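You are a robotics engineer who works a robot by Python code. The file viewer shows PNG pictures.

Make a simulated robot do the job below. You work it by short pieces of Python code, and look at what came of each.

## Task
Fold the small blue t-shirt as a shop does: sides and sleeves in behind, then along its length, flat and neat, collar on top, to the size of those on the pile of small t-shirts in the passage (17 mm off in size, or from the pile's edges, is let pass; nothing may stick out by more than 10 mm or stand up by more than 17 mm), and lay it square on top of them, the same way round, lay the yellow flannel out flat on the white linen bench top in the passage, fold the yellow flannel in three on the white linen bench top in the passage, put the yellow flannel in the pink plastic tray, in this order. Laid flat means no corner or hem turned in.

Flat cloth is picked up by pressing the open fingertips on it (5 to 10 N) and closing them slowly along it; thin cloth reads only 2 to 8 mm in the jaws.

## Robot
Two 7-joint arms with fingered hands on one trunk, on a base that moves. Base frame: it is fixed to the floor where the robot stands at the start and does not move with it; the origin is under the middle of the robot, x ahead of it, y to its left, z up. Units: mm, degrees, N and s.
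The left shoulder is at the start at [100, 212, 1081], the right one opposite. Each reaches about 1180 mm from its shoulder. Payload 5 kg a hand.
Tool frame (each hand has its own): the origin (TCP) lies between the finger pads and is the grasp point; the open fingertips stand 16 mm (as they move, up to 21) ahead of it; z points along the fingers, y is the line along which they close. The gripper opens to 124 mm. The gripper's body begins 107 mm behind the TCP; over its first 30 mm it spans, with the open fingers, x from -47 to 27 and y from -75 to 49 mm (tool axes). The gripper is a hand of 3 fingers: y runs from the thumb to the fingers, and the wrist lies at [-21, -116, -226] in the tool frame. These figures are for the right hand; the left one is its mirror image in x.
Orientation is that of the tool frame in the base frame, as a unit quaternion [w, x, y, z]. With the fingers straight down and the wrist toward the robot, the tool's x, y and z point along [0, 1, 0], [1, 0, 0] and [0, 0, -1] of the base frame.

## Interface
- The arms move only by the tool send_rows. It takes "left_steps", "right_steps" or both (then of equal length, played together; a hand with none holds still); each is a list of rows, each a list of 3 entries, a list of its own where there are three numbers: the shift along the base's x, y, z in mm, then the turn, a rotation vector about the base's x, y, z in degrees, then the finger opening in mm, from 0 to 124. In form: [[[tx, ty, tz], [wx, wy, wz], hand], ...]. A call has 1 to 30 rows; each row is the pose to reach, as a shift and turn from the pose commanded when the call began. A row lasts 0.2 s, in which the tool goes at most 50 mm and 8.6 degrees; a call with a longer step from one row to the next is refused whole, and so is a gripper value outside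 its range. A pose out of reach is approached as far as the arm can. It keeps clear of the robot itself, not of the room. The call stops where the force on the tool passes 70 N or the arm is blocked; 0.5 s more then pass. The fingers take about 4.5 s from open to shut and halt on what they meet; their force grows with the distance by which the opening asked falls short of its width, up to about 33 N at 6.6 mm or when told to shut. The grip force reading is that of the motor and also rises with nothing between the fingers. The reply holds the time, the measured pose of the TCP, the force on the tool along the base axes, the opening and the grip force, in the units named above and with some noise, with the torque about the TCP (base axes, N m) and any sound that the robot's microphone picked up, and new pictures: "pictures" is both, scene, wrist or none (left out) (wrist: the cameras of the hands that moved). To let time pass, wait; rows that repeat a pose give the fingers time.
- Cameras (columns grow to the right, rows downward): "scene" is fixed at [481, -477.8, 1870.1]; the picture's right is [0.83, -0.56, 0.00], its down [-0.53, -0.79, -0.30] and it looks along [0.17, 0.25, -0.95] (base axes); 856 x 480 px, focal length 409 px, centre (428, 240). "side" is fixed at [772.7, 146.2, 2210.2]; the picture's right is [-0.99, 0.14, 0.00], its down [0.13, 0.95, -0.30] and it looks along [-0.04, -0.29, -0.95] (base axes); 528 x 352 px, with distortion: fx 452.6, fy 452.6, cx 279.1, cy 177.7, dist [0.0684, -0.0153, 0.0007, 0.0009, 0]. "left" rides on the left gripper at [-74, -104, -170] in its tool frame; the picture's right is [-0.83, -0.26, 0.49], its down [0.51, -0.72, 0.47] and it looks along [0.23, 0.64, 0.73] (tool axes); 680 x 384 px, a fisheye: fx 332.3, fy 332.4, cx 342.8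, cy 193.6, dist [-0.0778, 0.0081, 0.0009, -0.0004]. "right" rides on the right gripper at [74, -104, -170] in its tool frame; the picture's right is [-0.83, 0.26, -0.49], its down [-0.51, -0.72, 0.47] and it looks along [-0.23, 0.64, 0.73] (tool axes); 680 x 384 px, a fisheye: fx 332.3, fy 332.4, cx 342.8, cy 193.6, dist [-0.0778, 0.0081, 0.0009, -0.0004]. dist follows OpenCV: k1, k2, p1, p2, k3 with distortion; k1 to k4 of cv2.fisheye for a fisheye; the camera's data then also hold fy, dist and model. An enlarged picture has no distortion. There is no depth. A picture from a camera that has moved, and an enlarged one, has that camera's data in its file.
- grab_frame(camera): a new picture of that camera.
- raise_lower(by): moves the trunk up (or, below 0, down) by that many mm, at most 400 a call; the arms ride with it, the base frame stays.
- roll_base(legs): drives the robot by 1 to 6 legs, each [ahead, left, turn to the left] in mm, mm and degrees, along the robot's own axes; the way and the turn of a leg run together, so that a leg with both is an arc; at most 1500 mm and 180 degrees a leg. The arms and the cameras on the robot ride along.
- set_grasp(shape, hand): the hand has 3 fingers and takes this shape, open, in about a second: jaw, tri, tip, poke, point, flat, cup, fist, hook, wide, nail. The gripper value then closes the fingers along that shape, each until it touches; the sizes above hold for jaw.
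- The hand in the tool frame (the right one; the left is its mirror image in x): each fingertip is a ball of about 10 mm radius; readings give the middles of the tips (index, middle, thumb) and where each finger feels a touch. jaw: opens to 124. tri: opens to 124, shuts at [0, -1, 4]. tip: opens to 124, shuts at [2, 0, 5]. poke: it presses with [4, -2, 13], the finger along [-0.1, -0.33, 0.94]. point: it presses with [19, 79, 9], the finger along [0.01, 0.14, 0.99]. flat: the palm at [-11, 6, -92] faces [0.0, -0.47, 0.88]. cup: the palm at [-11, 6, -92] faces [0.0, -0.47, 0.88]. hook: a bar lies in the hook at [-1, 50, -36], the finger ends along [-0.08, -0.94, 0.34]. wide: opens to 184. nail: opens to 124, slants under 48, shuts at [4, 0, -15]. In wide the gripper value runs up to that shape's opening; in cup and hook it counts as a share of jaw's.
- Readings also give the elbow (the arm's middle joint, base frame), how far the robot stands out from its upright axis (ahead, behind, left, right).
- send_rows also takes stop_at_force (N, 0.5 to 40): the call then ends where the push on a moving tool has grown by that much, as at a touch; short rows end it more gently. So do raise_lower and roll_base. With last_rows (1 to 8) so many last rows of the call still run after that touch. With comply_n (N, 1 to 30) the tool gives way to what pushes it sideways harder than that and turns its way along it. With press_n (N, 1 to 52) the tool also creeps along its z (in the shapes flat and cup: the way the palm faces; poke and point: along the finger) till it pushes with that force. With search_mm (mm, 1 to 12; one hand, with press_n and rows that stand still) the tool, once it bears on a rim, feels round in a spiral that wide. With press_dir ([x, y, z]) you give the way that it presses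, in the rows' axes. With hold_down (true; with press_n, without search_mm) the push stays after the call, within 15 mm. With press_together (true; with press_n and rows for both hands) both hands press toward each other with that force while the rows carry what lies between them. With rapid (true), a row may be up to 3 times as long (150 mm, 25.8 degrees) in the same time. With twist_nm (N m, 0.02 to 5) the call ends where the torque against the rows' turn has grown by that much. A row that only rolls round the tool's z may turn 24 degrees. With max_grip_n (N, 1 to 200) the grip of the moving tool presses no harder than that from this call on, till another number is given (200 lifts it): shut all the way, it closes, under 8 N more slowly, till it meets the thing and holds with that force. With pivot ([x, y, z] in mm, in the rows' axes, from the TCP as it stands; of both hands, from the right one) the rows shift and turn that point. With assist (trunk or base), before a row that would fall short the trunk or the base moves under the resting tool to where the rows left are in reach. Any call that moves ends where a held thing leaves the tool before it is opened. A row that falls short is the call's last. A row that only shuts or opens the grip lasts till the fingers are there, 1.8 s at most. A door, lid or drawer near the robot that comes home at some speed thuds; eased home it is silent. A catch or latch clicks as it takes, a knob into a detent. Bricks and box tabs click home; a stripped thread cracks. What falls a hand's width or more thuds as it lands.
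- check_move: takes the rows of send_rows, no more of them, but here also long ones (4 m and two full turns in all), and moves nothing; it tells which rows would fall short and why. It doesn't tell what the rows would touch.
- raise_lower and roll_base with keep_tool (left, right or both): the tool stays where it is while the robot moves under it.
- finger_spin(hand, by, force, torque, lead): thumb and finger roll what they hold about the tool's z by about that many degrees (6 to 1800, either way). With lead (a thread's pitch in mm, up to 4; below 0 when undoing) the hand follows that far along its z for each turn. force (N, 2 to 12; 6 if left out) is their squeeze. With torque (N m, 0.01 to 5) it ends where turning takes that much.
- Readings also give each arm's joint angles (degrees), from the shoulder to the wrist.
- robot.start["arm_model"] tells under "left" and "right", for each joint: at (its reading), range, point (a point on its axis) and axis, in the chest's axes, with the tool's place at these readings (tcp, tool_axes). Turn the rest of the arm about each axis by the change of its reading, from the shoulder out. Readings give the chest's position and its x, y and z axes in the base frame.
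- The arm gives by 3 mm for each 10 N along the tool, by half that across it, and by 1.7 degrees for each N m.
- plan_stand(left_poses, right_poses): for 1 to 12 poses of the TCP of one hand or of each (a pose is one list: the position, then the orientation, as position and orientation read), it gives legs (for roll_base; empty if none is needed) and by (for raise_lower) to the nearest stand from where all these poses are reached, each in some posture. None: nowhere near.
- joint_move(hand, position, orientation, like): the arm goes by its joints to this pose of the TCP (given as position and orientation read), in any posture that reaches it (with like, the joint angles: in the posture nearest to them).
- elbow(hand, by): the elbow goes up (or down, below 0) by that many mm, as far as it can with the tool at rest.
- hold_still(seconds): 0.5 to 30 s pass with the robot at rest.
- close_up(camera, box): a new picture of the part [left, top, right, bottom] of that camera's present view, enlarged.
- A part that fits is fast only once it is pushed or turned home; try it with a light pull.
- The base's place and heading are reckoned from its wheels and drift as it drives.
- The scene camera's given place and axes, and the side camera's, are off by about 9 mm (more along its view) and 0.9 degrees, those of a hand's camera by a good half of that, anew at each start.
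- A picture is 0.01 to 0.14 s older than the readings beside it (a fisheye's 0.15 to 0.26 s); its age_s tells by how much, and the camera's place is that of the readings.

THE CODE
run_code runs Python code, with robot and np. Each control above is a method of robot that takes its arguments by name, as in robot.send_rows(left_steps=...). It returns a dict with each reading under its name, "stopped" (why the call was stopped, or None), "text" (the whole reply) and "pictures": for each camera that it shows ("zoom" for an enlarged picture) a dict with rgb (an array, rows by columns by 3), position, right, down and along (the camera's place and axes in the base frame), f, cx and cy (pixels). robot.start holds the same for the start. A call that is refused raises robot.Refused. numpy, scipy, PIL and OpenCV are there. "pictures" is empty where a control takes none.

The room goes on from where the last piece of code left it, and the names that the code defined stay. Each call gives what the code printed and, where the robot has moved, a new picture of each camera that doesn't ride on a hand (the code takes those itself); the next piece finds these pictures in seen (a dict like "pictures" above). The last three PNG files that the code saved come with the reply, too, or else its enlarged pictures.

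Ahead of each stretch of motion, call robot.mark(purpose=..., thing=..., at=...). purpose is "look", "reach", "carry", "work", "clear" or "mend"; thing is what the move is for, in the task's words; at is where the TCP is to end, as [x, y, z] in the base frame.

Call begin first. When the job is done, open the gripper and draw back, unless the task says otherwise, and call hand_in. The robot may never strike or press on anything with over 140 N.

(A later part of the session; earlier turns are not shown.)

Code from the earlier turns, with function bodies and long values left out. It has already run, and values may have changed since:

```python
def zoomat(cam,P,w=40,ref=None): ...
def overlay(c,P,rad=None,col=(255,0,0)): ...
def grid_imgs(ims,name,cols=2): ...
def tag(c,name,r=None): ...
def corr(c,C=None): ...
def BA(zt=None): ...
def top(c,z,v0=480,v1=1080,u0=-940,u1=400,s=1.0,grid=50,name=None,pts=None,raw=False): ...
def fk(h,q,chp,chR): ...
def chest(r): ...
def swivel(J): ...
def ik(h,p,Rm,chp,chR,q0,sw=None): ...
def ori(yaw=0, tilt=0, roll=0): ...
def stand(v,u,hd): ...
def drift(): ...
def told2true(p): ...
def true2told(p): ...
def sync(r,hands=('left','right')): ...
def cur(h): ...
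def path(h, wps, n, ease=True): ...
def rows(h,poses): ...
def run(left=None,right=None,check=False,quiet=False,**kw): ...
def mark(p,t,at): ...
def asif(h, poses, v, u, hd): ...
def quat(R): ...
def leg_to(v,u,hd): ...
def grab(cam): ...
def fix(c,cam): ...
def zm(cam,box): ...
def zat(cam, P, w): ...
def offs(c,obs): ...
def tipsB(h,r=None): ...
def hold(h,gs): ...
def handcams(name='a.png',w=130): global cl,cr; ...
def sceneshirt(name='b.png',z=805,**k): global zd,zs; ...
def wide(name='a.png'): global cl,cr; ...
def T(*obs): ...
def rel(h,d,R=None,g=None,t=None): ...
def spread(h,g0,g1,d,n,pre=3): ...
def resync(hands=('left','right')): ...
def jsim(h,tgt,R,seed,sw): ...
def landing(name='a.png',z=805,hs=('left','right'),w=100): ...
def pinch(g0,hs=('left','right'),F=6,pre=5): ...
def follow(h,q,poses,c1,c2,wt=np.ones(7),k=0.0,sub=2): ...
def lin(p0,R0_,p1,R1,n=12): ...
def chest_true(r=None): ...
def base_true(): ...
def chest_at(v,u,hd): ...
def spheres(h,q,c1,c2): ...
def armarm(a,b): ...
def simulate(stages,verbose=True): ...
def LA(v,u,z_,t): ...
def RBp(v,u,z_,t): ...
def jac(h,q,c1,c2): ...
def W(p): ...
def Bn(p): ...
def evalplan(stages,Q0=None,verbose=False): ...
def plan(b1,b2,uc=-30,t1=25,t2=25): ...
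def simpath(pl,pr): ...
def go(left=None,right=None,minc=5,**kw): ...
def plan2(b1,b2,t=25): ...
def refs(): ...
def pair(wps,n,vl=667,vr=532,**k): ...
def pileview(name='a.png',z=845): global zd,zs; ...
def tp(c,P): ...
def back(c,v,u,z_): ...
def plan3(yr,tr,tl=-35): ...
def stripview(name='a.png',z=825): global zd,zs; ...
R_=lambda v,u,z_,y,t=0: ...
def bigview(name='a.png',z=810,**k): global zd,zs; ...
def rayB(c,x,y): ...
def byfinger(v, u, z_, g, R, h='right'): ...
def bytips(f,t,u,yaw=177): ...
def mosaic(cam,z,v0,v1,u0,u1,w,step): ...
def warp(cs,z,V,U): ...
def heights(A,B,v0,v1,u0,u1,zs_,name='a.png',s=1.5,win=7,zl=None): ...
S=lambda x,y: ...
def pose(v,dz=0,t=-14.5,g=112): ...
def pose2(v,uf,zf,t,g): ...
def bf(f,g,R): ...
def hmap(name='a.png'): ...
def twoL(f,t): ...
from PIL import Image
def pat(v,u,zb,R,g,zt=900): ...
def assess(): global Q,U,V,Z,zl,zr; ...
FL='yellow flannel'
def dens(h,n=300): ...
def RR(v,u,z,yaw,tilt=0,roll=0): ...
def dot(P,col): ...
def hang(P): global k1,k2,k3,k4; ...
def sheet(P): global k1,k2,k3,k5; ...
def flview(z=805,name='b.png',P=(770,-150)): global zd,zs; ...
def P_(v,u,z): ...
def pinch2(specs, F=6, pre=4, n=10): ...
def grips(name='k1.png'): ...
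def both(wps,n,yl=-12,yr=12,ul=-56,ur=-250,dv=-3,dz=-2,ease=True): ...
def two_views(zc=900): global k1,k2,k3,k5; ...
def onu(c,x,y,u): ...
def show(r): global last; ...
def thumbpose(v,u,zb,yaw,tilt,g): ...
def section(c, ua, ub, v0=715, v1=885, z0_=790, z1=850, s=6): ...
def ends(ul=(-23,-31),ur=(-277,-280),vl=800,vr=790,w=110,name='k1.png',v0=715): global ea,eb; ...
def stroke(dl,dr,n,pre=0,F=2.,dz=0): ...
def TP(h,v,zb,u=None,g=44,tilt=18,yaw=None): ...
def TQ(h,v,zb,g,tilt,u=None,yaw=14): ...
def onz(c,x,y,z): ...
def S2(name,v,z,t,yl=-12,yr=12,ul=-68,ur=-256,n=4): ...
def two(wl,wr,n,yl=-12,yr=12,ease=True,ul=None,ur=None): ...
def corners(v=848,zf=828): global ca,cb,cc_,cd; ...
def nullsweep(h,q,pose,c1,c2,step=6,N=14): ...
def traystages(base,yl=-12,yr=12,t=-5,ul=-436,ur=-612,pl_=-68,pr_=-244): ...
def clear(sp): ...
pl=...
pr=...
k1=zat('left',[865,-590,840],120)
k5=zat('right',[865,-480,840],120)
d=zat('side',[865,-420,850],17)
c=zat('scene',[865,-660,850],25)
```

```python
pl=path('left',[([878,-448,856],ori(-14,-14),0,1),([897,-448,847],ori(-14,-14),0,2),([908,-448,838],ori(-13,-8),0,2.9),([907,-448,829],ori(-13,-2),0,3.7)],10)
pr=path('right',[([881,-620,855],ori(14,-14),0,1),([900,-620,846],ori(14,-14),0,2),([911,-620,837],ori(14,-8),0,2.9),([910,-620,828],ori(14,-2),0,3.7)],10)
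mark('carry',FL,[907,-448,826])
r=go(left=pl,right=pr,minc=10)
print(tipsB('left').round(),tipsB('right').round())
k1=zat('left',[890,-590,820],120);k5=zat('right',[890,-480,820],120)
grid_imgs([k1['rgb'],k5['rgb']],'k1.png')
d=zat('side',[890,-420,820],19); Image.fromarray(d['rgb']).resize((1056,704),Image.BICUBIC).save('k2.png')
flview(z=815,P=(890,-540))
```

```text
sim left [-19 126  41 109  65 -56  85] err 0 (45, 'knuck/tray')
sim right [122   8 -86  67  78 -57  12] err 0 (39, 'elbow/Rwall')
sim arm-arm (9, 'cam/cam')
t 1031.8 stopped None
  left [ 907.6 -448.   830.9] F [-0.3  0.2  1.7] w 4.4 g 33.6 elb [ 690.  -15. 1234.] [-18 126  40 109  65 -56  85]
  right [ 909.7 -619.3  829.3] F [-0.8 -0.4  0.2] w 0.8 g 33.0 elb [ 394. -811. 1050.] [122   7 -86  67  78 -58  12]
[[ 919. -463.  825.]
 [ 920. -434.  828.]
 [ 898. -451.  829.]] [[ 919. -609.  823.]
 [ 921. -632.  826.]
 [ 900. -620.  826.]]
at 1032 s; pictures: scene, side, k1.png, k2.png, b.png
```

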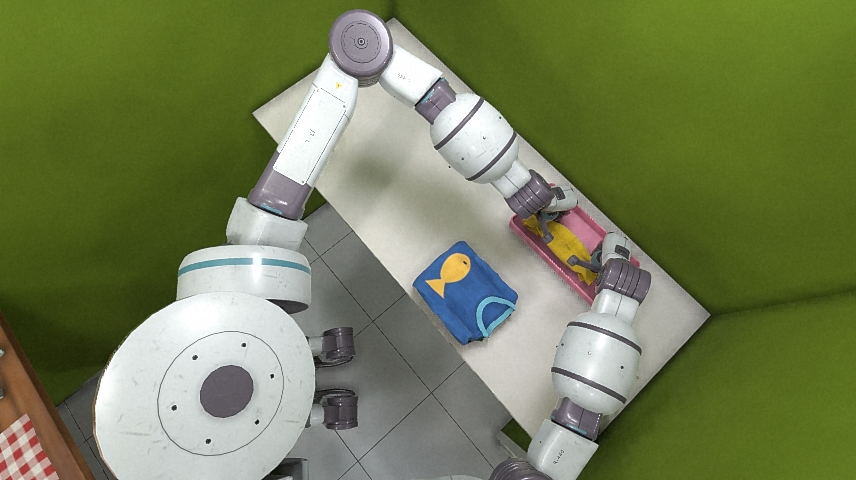

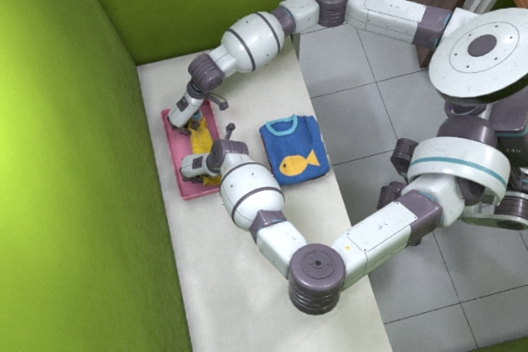

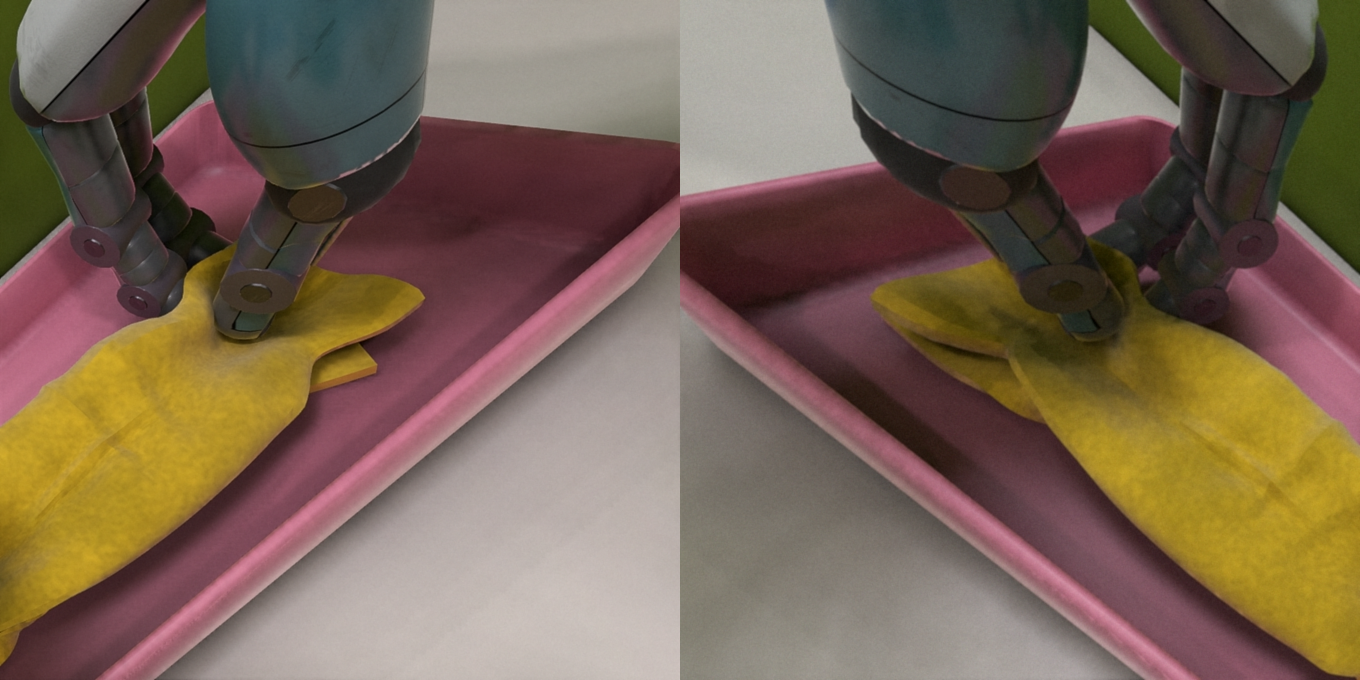

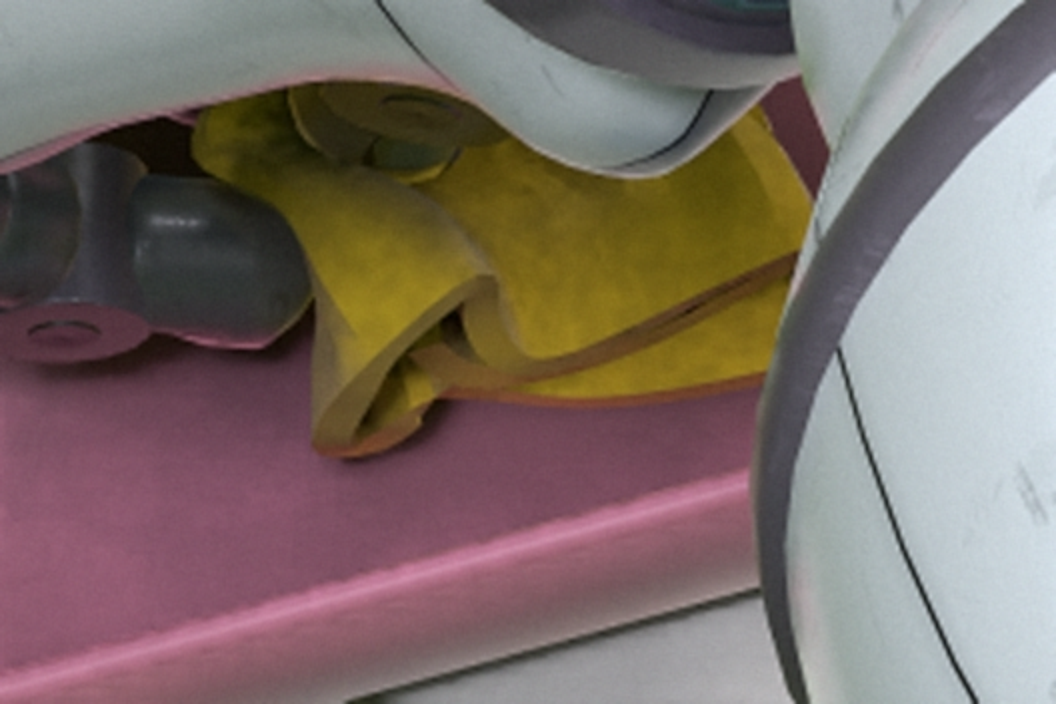

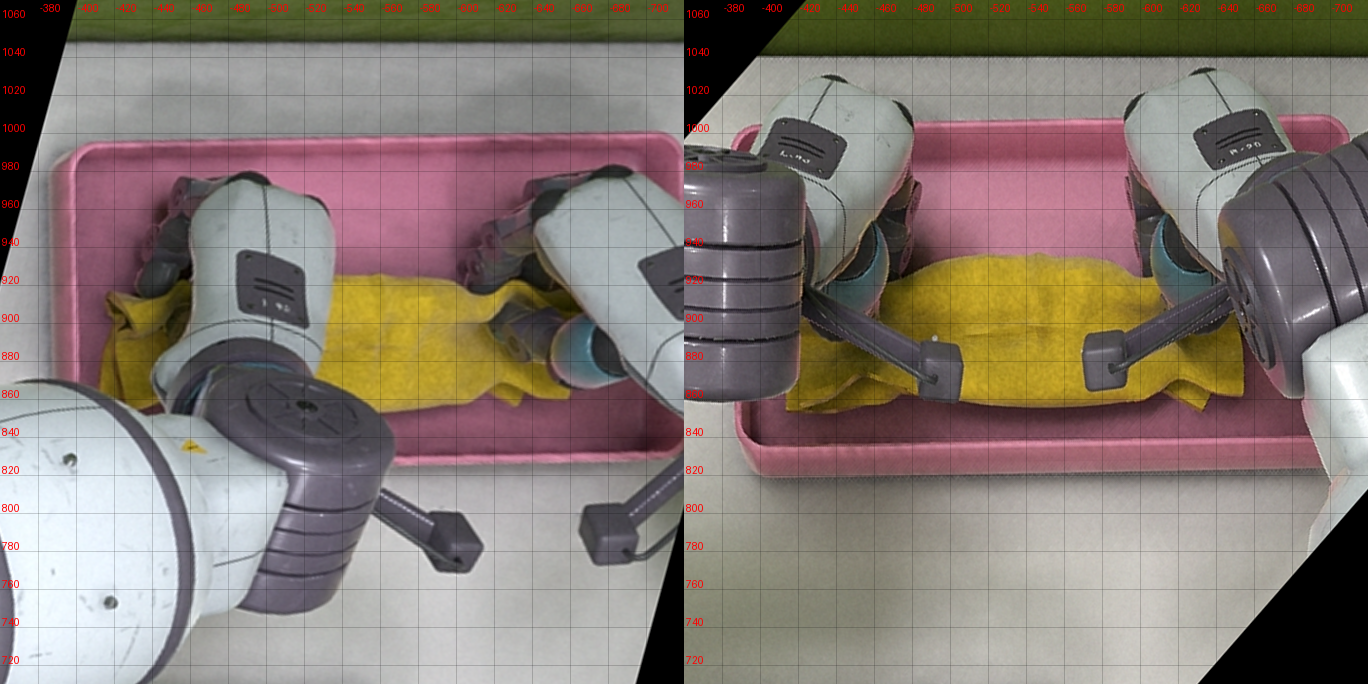

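```python
a=zat('left',[865,-625,812],40);b=zat('right',[865,-620,812],60);c=zat('left',[865,-450,812],60);d=zat('right',[865,-450,812],40)
grid_imgs([a['rgb'],b['rgb'],c['rgb'],d['rgb']],'k1.png')
c=zat('scene',[870,-540,815],62);Image.fromarray(c['rgb']).resize((1284,720),Image.BICUBIC).save('k3.png')
```

```text
at 1032 s; pictures: k1.png, k3.png
```

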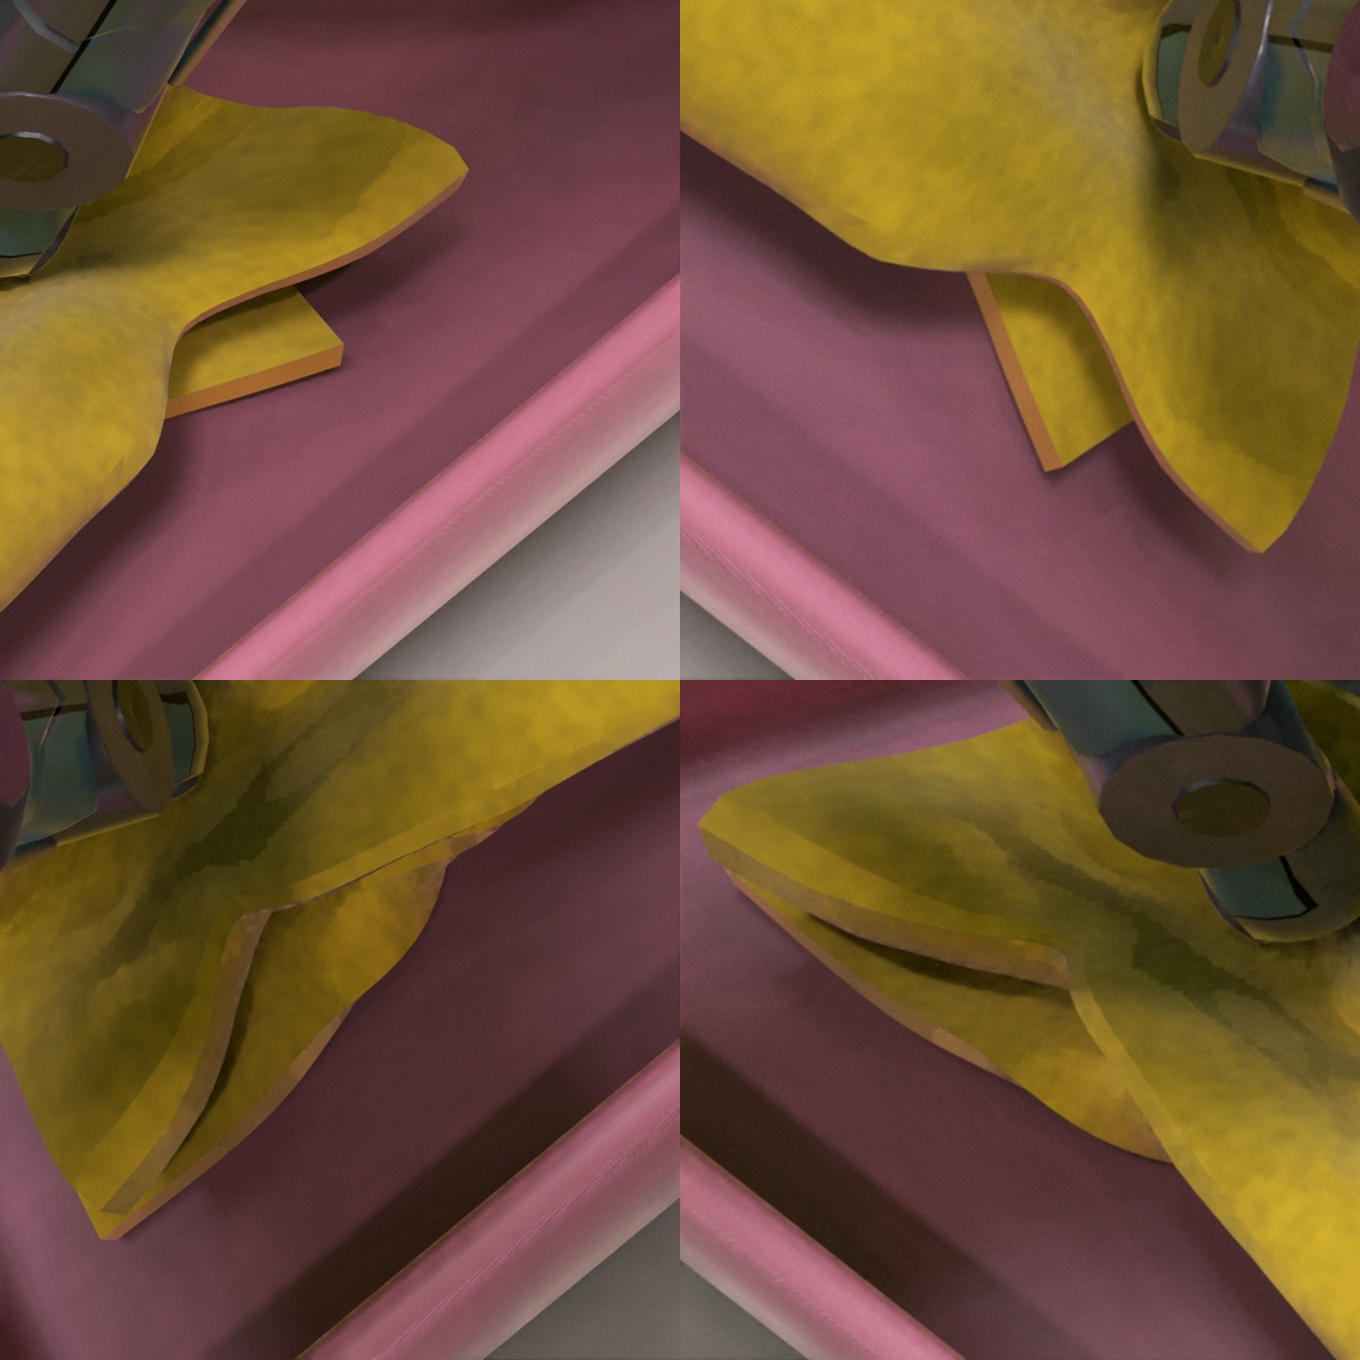

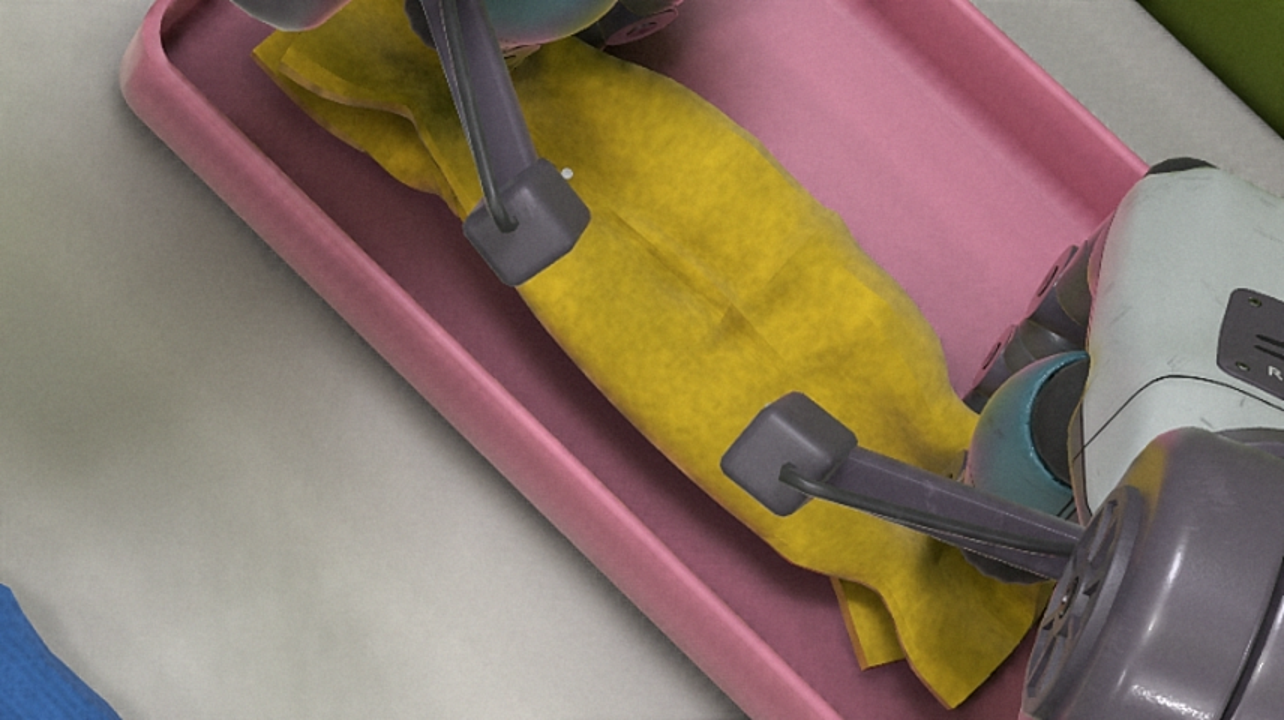

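```python
wl=[(900,860,-10,0,1),(876,882,-19,0,2.2),(876,876,-20,0,2.7),(897,865,-20,0,3.8),(920,851,-18,0,5),(930,840,-10,0,6)]
wr=[(v+3,z-1,t,g,tt) for v,z,t,g,tt in wl]
pl,pr=two(wl,wr,15,yl=-17,yr=17,ul=-447,ur=-620)
mark('mend',FL,pl[-1][0])
r=go(left=pl,right=pr,minc=10)
print(tipsB('left').round(),tipsB('right').round())
k1=zat('left',[895,-570,820],130);k5=zat('right',[895,-500,820],130)
grid_imgs([k1['rgb'],k5['rgb']],'k1.png')
c=zat('scene',[890,-540,815],62);Image.fromarray(c['rgb']).resize((1284,720),Image.BICUBIC).save('k3.png')
flview(z=815,P=(890,-540))
```

```text
sim left [-19 128  41 100  81 -54  66] err 0 (48, 'knuck/back')
sim right [124  -1 -85  50  86 -65  -1] err 0 (45, 'knuck/back')
sim arm-arm (7, 'cam/cam')
t 1035.3 stopped None
  left [ 929.1 -447.8  838.7] F [-0.5 -1.4  0.3] w 1.3 g 33.1 elb [ 694.  -28. 1235.] [-20 128  42 100  82 -55  66]
  right [ 933.3 -620.3  837.1] F [-1.   1.6 -2.2] w 0.4 g 33.2 elb [ 435. -750. 1063.] [124  -1 -84  50  85 -66  -1]
[[ 939. -459.  830.]
 [ 941. -433.  834.]
 [ 920. -448.  839.]] [[ 939. -610.  830.]
 [ 944. -633.  833.]
 [ 922. -621.  836.]]
at 1035 s; pictures: scene, side, k1.png, k3.png, b.png
```

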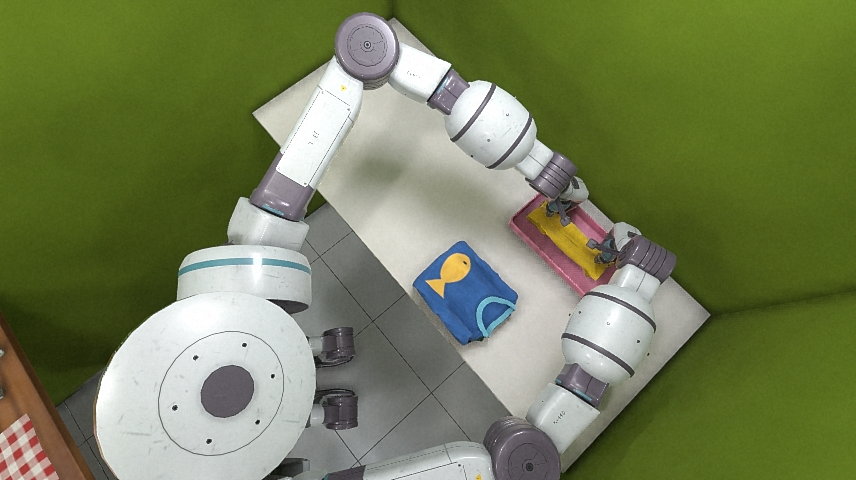

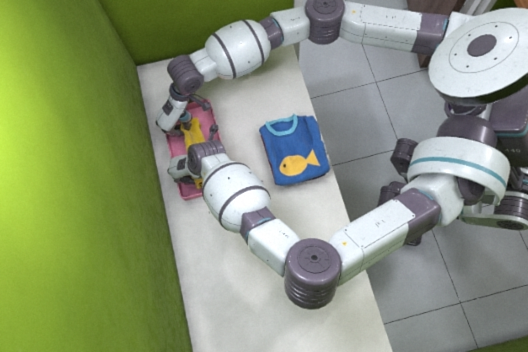

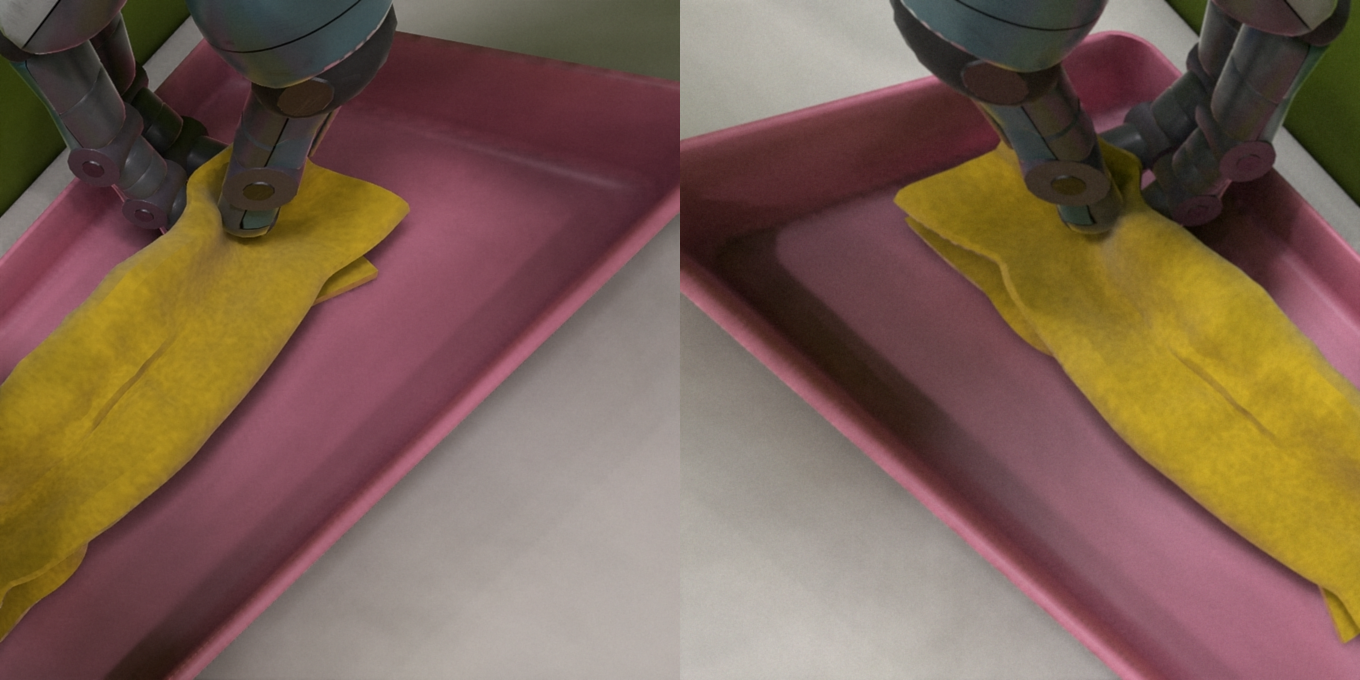

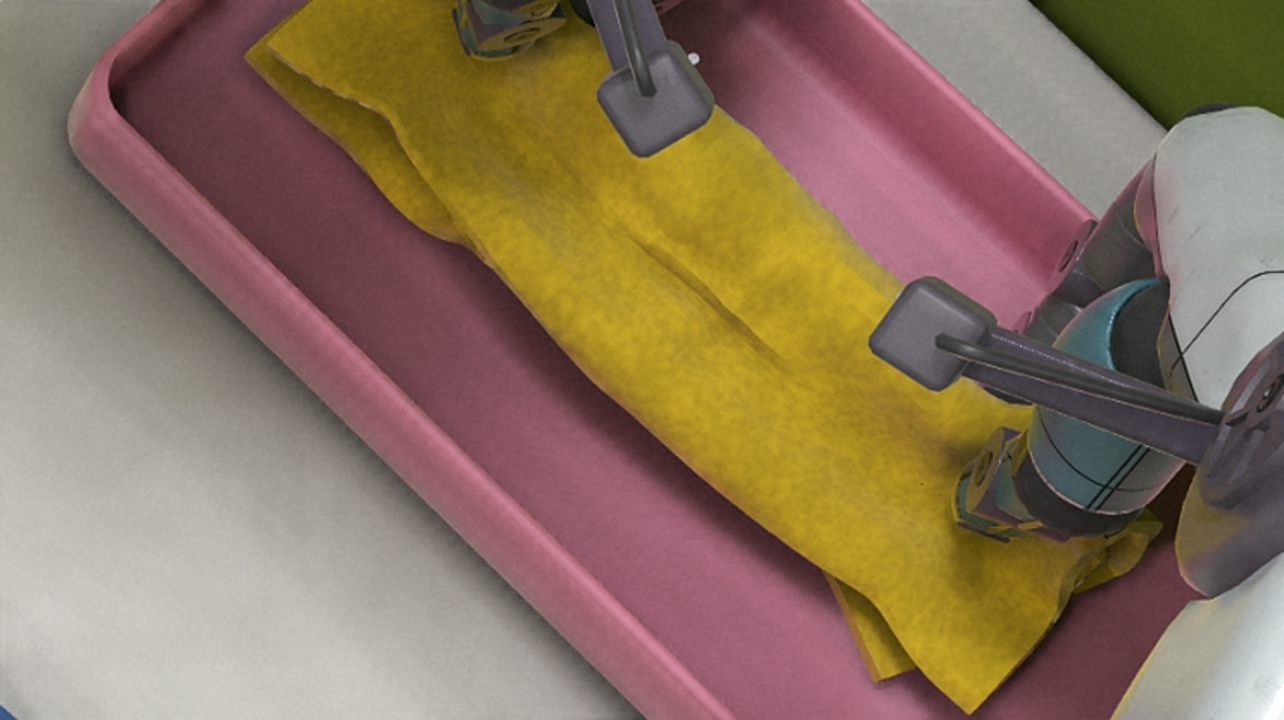

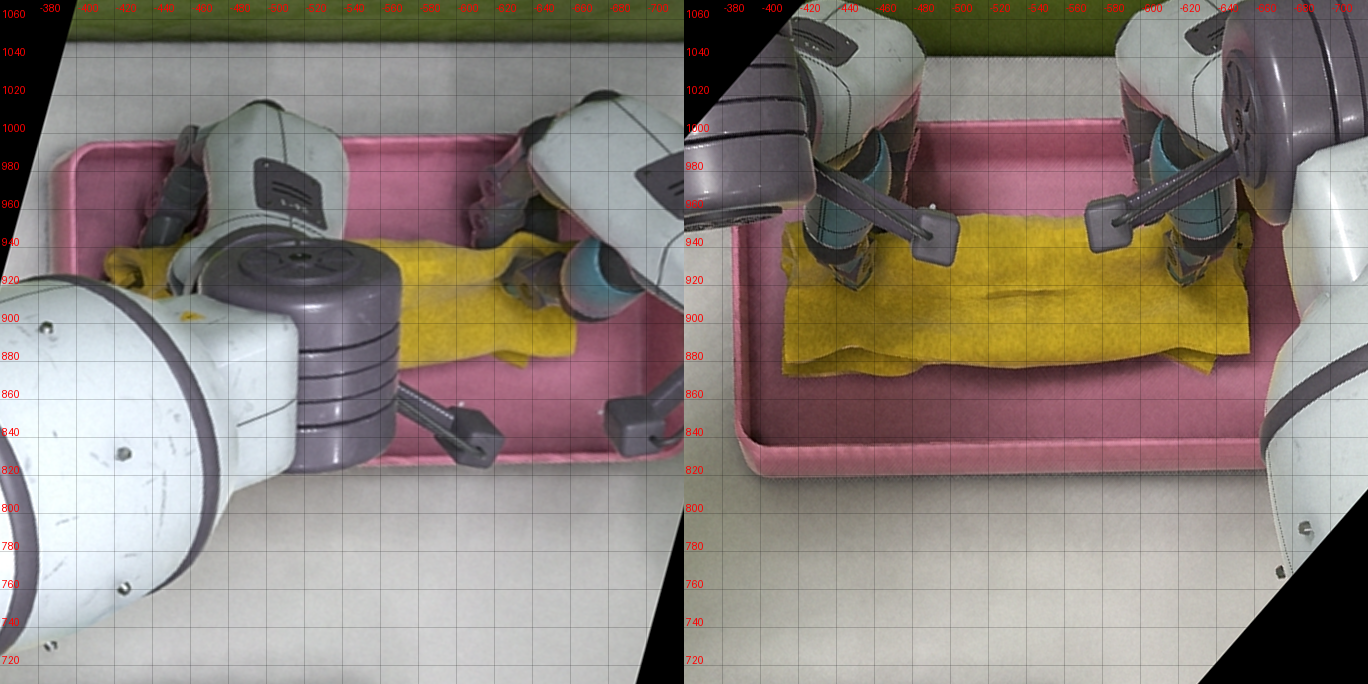

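```python
pl,pr=two([(926,830,-1,0,1)],[(930,828,-1,0,1)],4,yl=-16,yr=16,ul=-447,ur=-620)
mark('clear',FL,pl[-1][0])
r=go(left=pl,right=pr,minc=10)
G=[0,0,6,11,16,21,26,31,36,41,46,51,51,51]
a={h:[(cur(h)[0]+np.array([-4*g/51,0,0]),cur(h)[1],float(g)) for g in G] for h in('left','right')}
r=run(**a,press_n=2.5)
print(tipsB('left').round(),tipsB('right').round())
k1=zat('left',[900,-570,820],130);k5=zat('right',[900,-500,820],130)
grid_imgs([k1['rgb'],k5['rgb']],'k1.png')
c=zat('scene',[890,-540,815],62);Image.fromarray(c['rgb']).resize((1284,720),Image.BICUBIC).save('k3.png')
flview(z=815,P=(890,-540))
```

```text
sim left [-19 126  40 107  65 -53  81] err 0 (47, 'knuck/tray')
sim right [121   5 -84  62  80 -56   6] err 0 (45, 'knuck/tray')
sim arm-arm (28, 'cam/cam')
t 1036.5 stopped None
  left [ 926.6 -447.1  831.9] F [0.2 0.2 3.6] w 0.9 g 33.3 elb [ 689.  -11. 1231.] [-19 126  40 106  65 -53  80]
  right [ 929.7 -620.2  829.5] F [-0.   1.2  0.3] w 0.0 g 32.5 elb [ 405. -795. 1048.] [122   5 -85  61  80 -56   6]
t 1041.2 stopped None
  left [ 921.4 -446.5  829.4] F [-0.4 -1.2  2. ] w 52.2 g 0.1 elb [ 689.  -11. 1230.] [-19 126  40 107  65 -53  80]
  right [ 925.1 -619.1  825.5] F [-3.3  1.6  2.9] w 52.1 g 0.0 elb [ 401. -800. 1044.] [121   6 -85  63  80 -56   7]
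   right_touch [None, [-17.4, 65.8, -13.4], None]
[[ 953. -464.  824.]
 [ 959. -441.  823.]
 [ 885. -436.  826.]] [[ 956. -601.  820.]
 [ 964. -624.  820.]
 [ 889. -630.  822.]]
at 1041 s; pictures: scene, side, k1.png, k3.png, b.png
```

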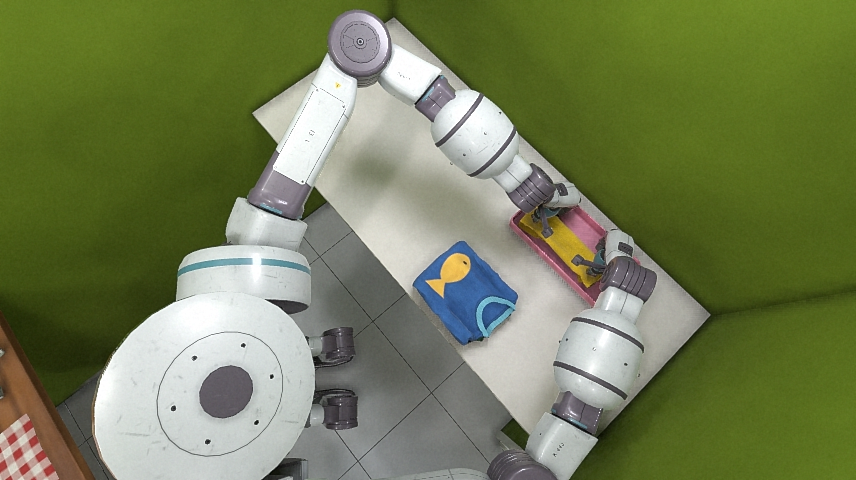

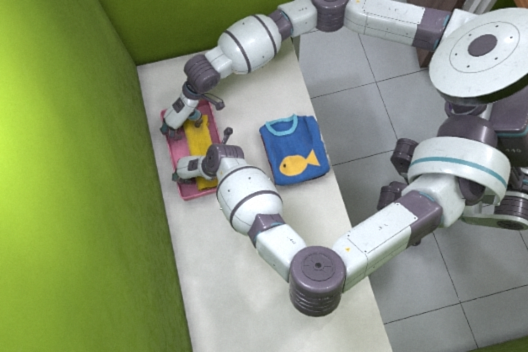

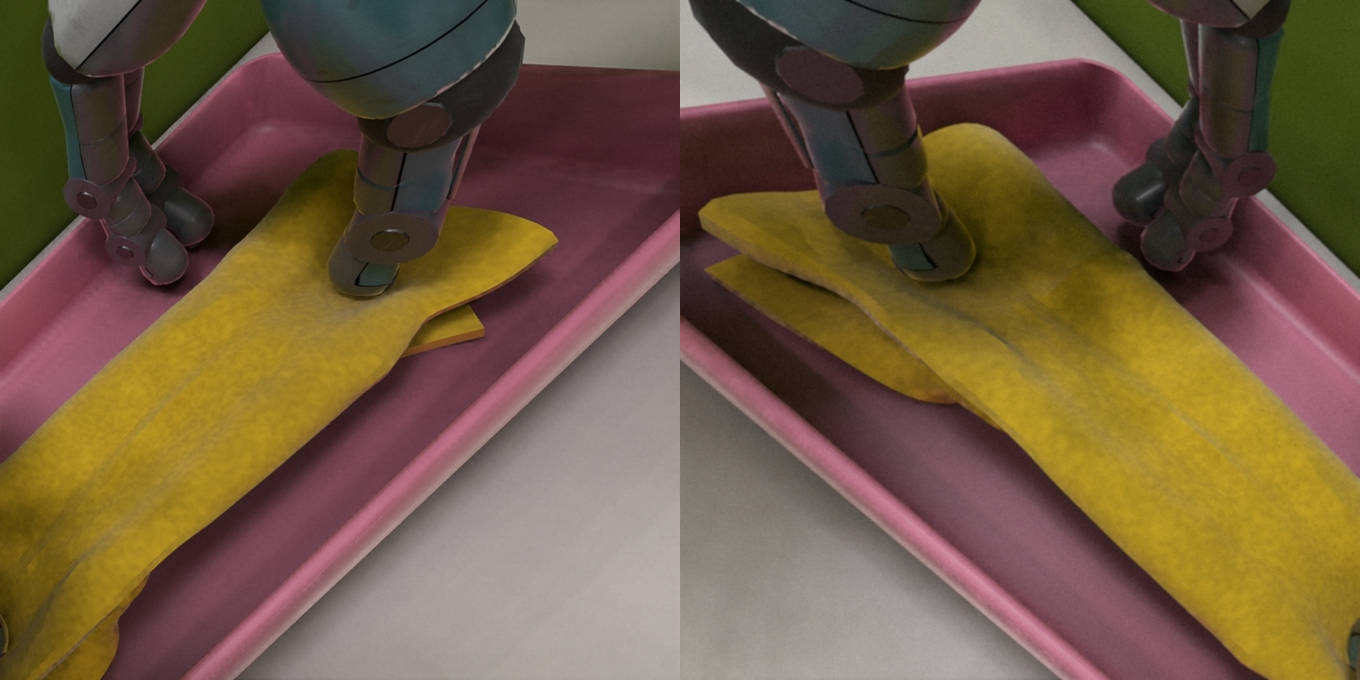

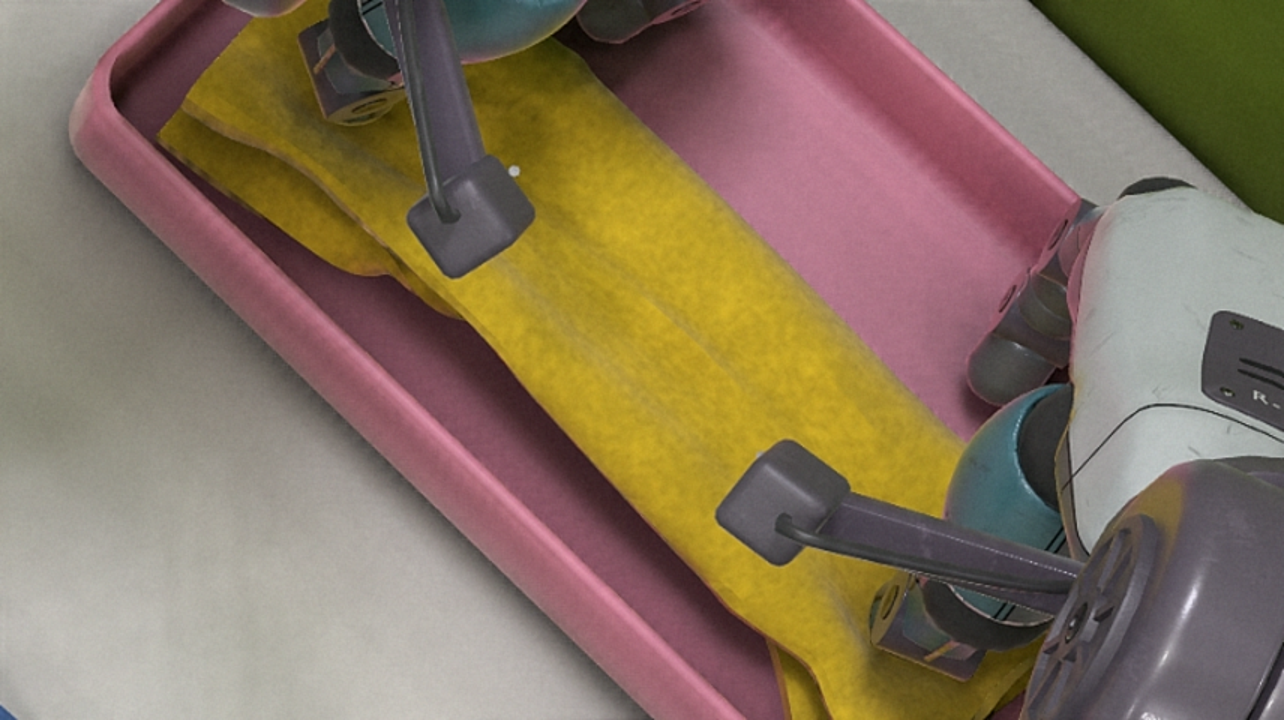

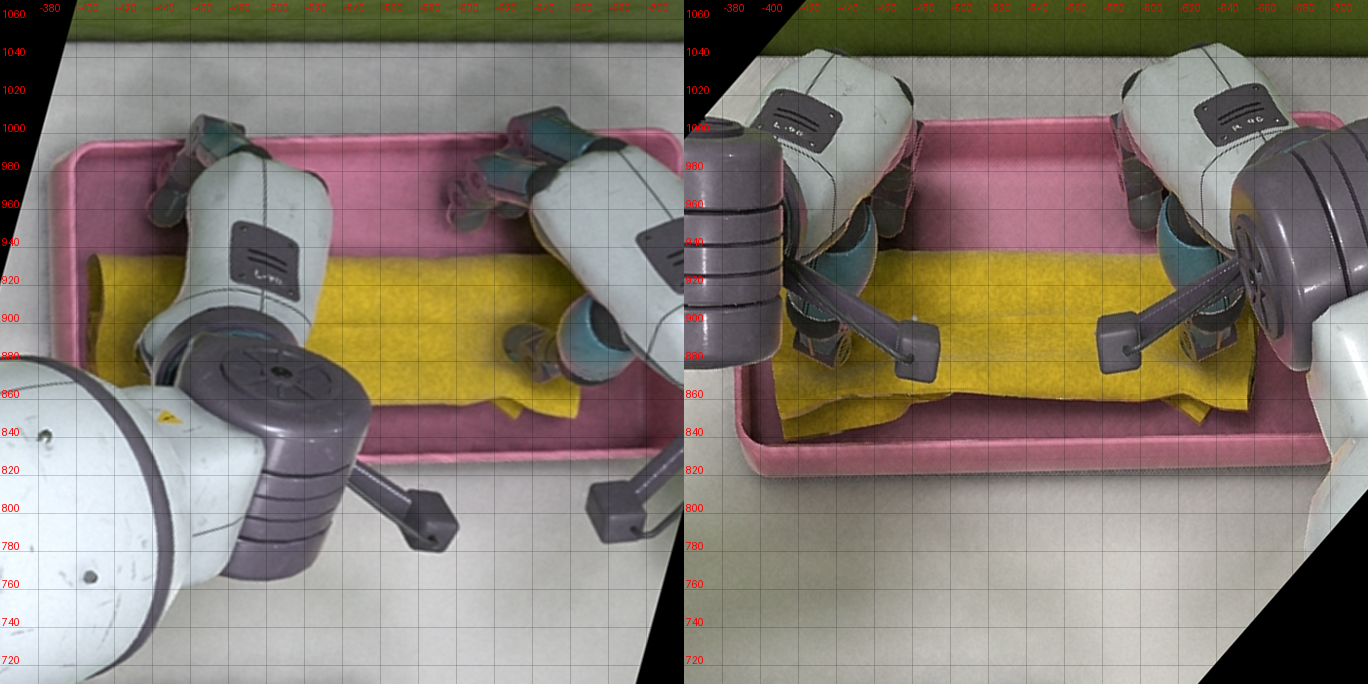

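```python
import inspect
for h in ('left','right'):
    p,R=cur(h)
    print(h,Bn(p).round(1))
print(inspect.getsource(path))
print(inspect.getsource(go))
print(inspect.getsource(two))
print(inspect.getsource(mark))
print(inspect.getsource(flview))
```

```text
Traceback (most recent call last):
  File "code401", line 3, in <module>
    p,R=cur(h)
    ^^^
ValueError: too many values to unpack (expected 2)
at 1041 s; pictures: none, as the robot has not moved
```

```python
print(cur('left'))
```

```text
(array([ 921.40383775, -446.50333456,  829.4       ]), Rotation.from_matrix(array([[ 1.52292888e-01,  9.88047323e-01, -2.38613557e-02],
                            [ 9.88335315e-01, -1.52258889e-01,  3.24591236e-03],
                            [-4.25988498e-04, -2.40773499e-02, -9.99710008e-01]])), 51.0)
at 1041 s; pictures: none, as the robot has not moved
```

```python
pl,Rl,_=cur('left');pr,Rr,_=cur('right');print(pl,pr)
L=path('left',[([pl[0]-1,pl[1],pl[2]+14],Rl,51,1.2),([pl[0]-4,pl[1],pl[2]+60],Rl,54,2.6),([885,-390,985],ori(-16,-1),70,5)],14)
Rr_=path('right',[([pr[0]-4,pr[1],pr[2]+14],Rr,51,1.2),([pr[0]-7,pr[1]+2,pr[2]+62],Rr,54,2.6),([895,-575,985],ori(16,-1),70,5)],14)
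mark('clear',FL,[895,-575,985])
r=go(left=L,right=Rr_,pictures='wrist')
from PIL import Image
Image.fromarray(np.hstack([r['pictures']['left']['rgb'],r['pictures']['right']['rgb']])).save('a.png')
flview(z=815,P=(890,-540))
```

```text
[ 921.40383775 -446.50333456  829.4       ] [ 925.0974234  -619.12745635  825.5       ]
sim left [ -1 117  42 114  77 -66  68] err 0 (47, 'knuck/tray')
sim right [131   7 -81  70  83 -65  14] err 0 (43, 'knuck/tray')
sim arm-arm (35, 'cam/cam')
t 1044.5 stopped None
  left [ 885.7 -389.4  983.6] F [-0.4  0.9 -0.7] w 69.2 g 0.0 elb [ 636.   77. 1257.] [ -1 117  41 114  76 -66  68]
  right [ 894.9 -575.5  982.4] F [-0.5 -0.1 -1.8] w 69.2 g 0.1 elb [ 397. -805. 1127.] [131   7 -81  70  83 -66  14]
at 1044 s; pictures: scene, side, a.png, b.png
```

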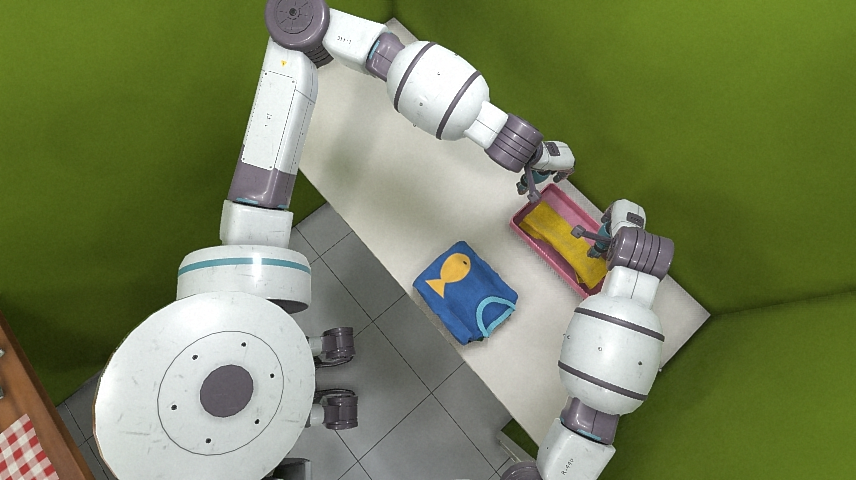

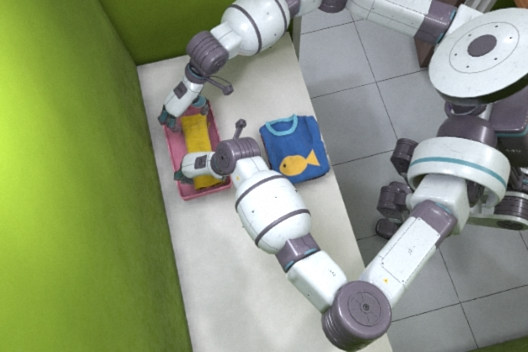

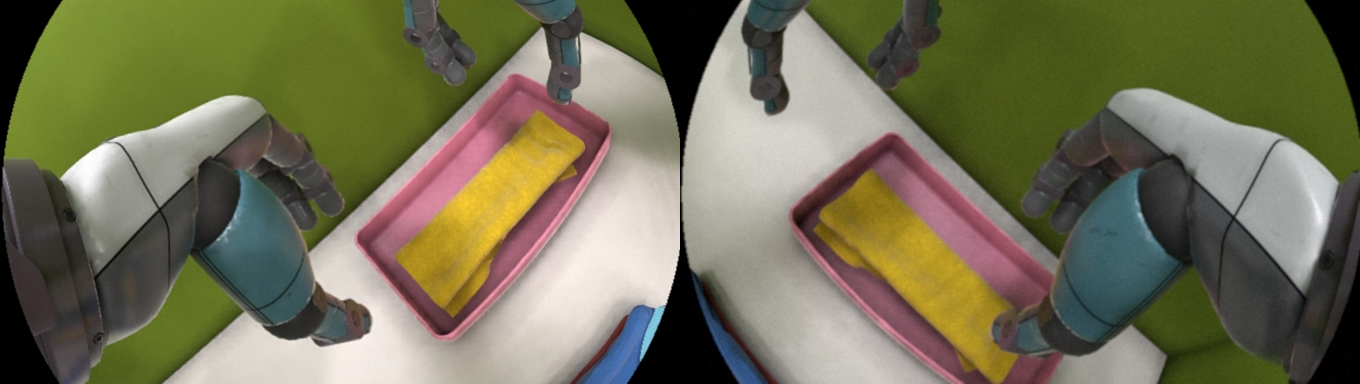

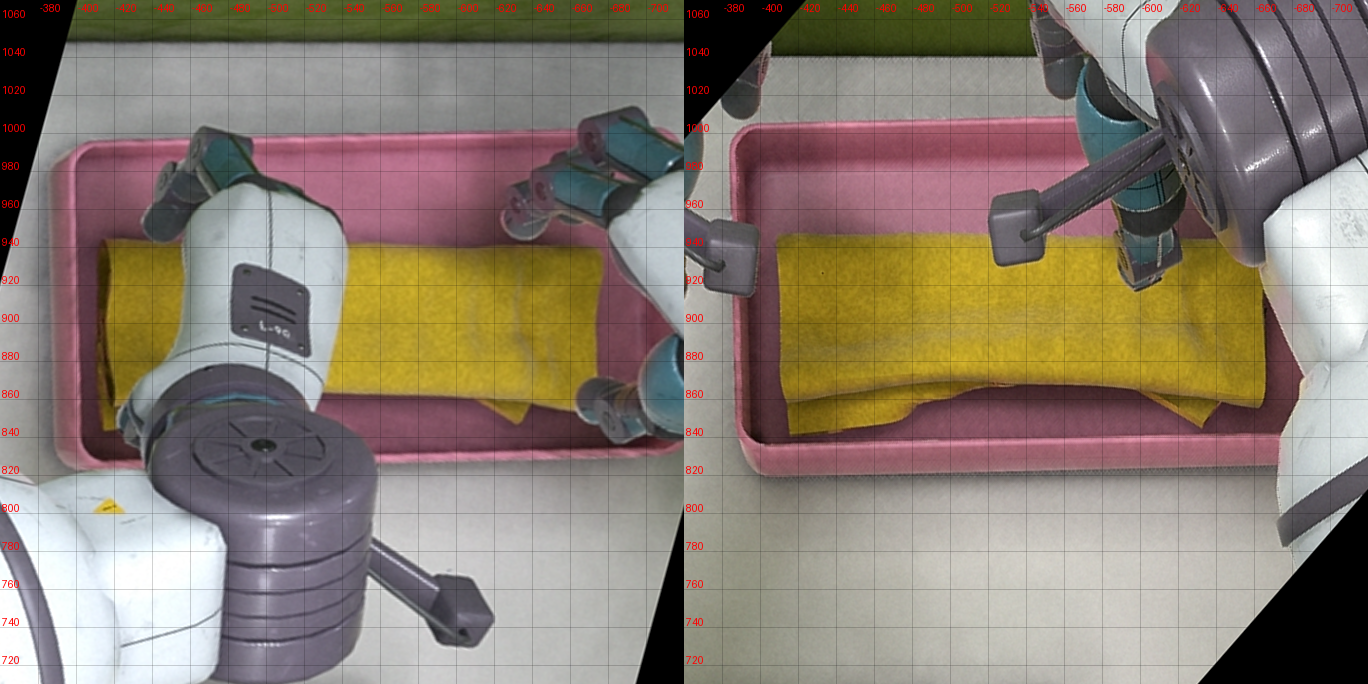

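```python
a=robot.close_up(camera='left',box=[370,90,610,330]);b=robot.close_up(camera='right',box=[110,140,350,380])
Image.fromarray(a['pictures']['zoom']['rgb']).save('a.png');Image.fromarray(b['pictures']['zoom']['rgb']).save('b.png')
print(a['pictures']['zoom']['rgb'].shape)
```

```text
(680, 680, 3)
at 1044 s; pictures: a.png, b.png
```

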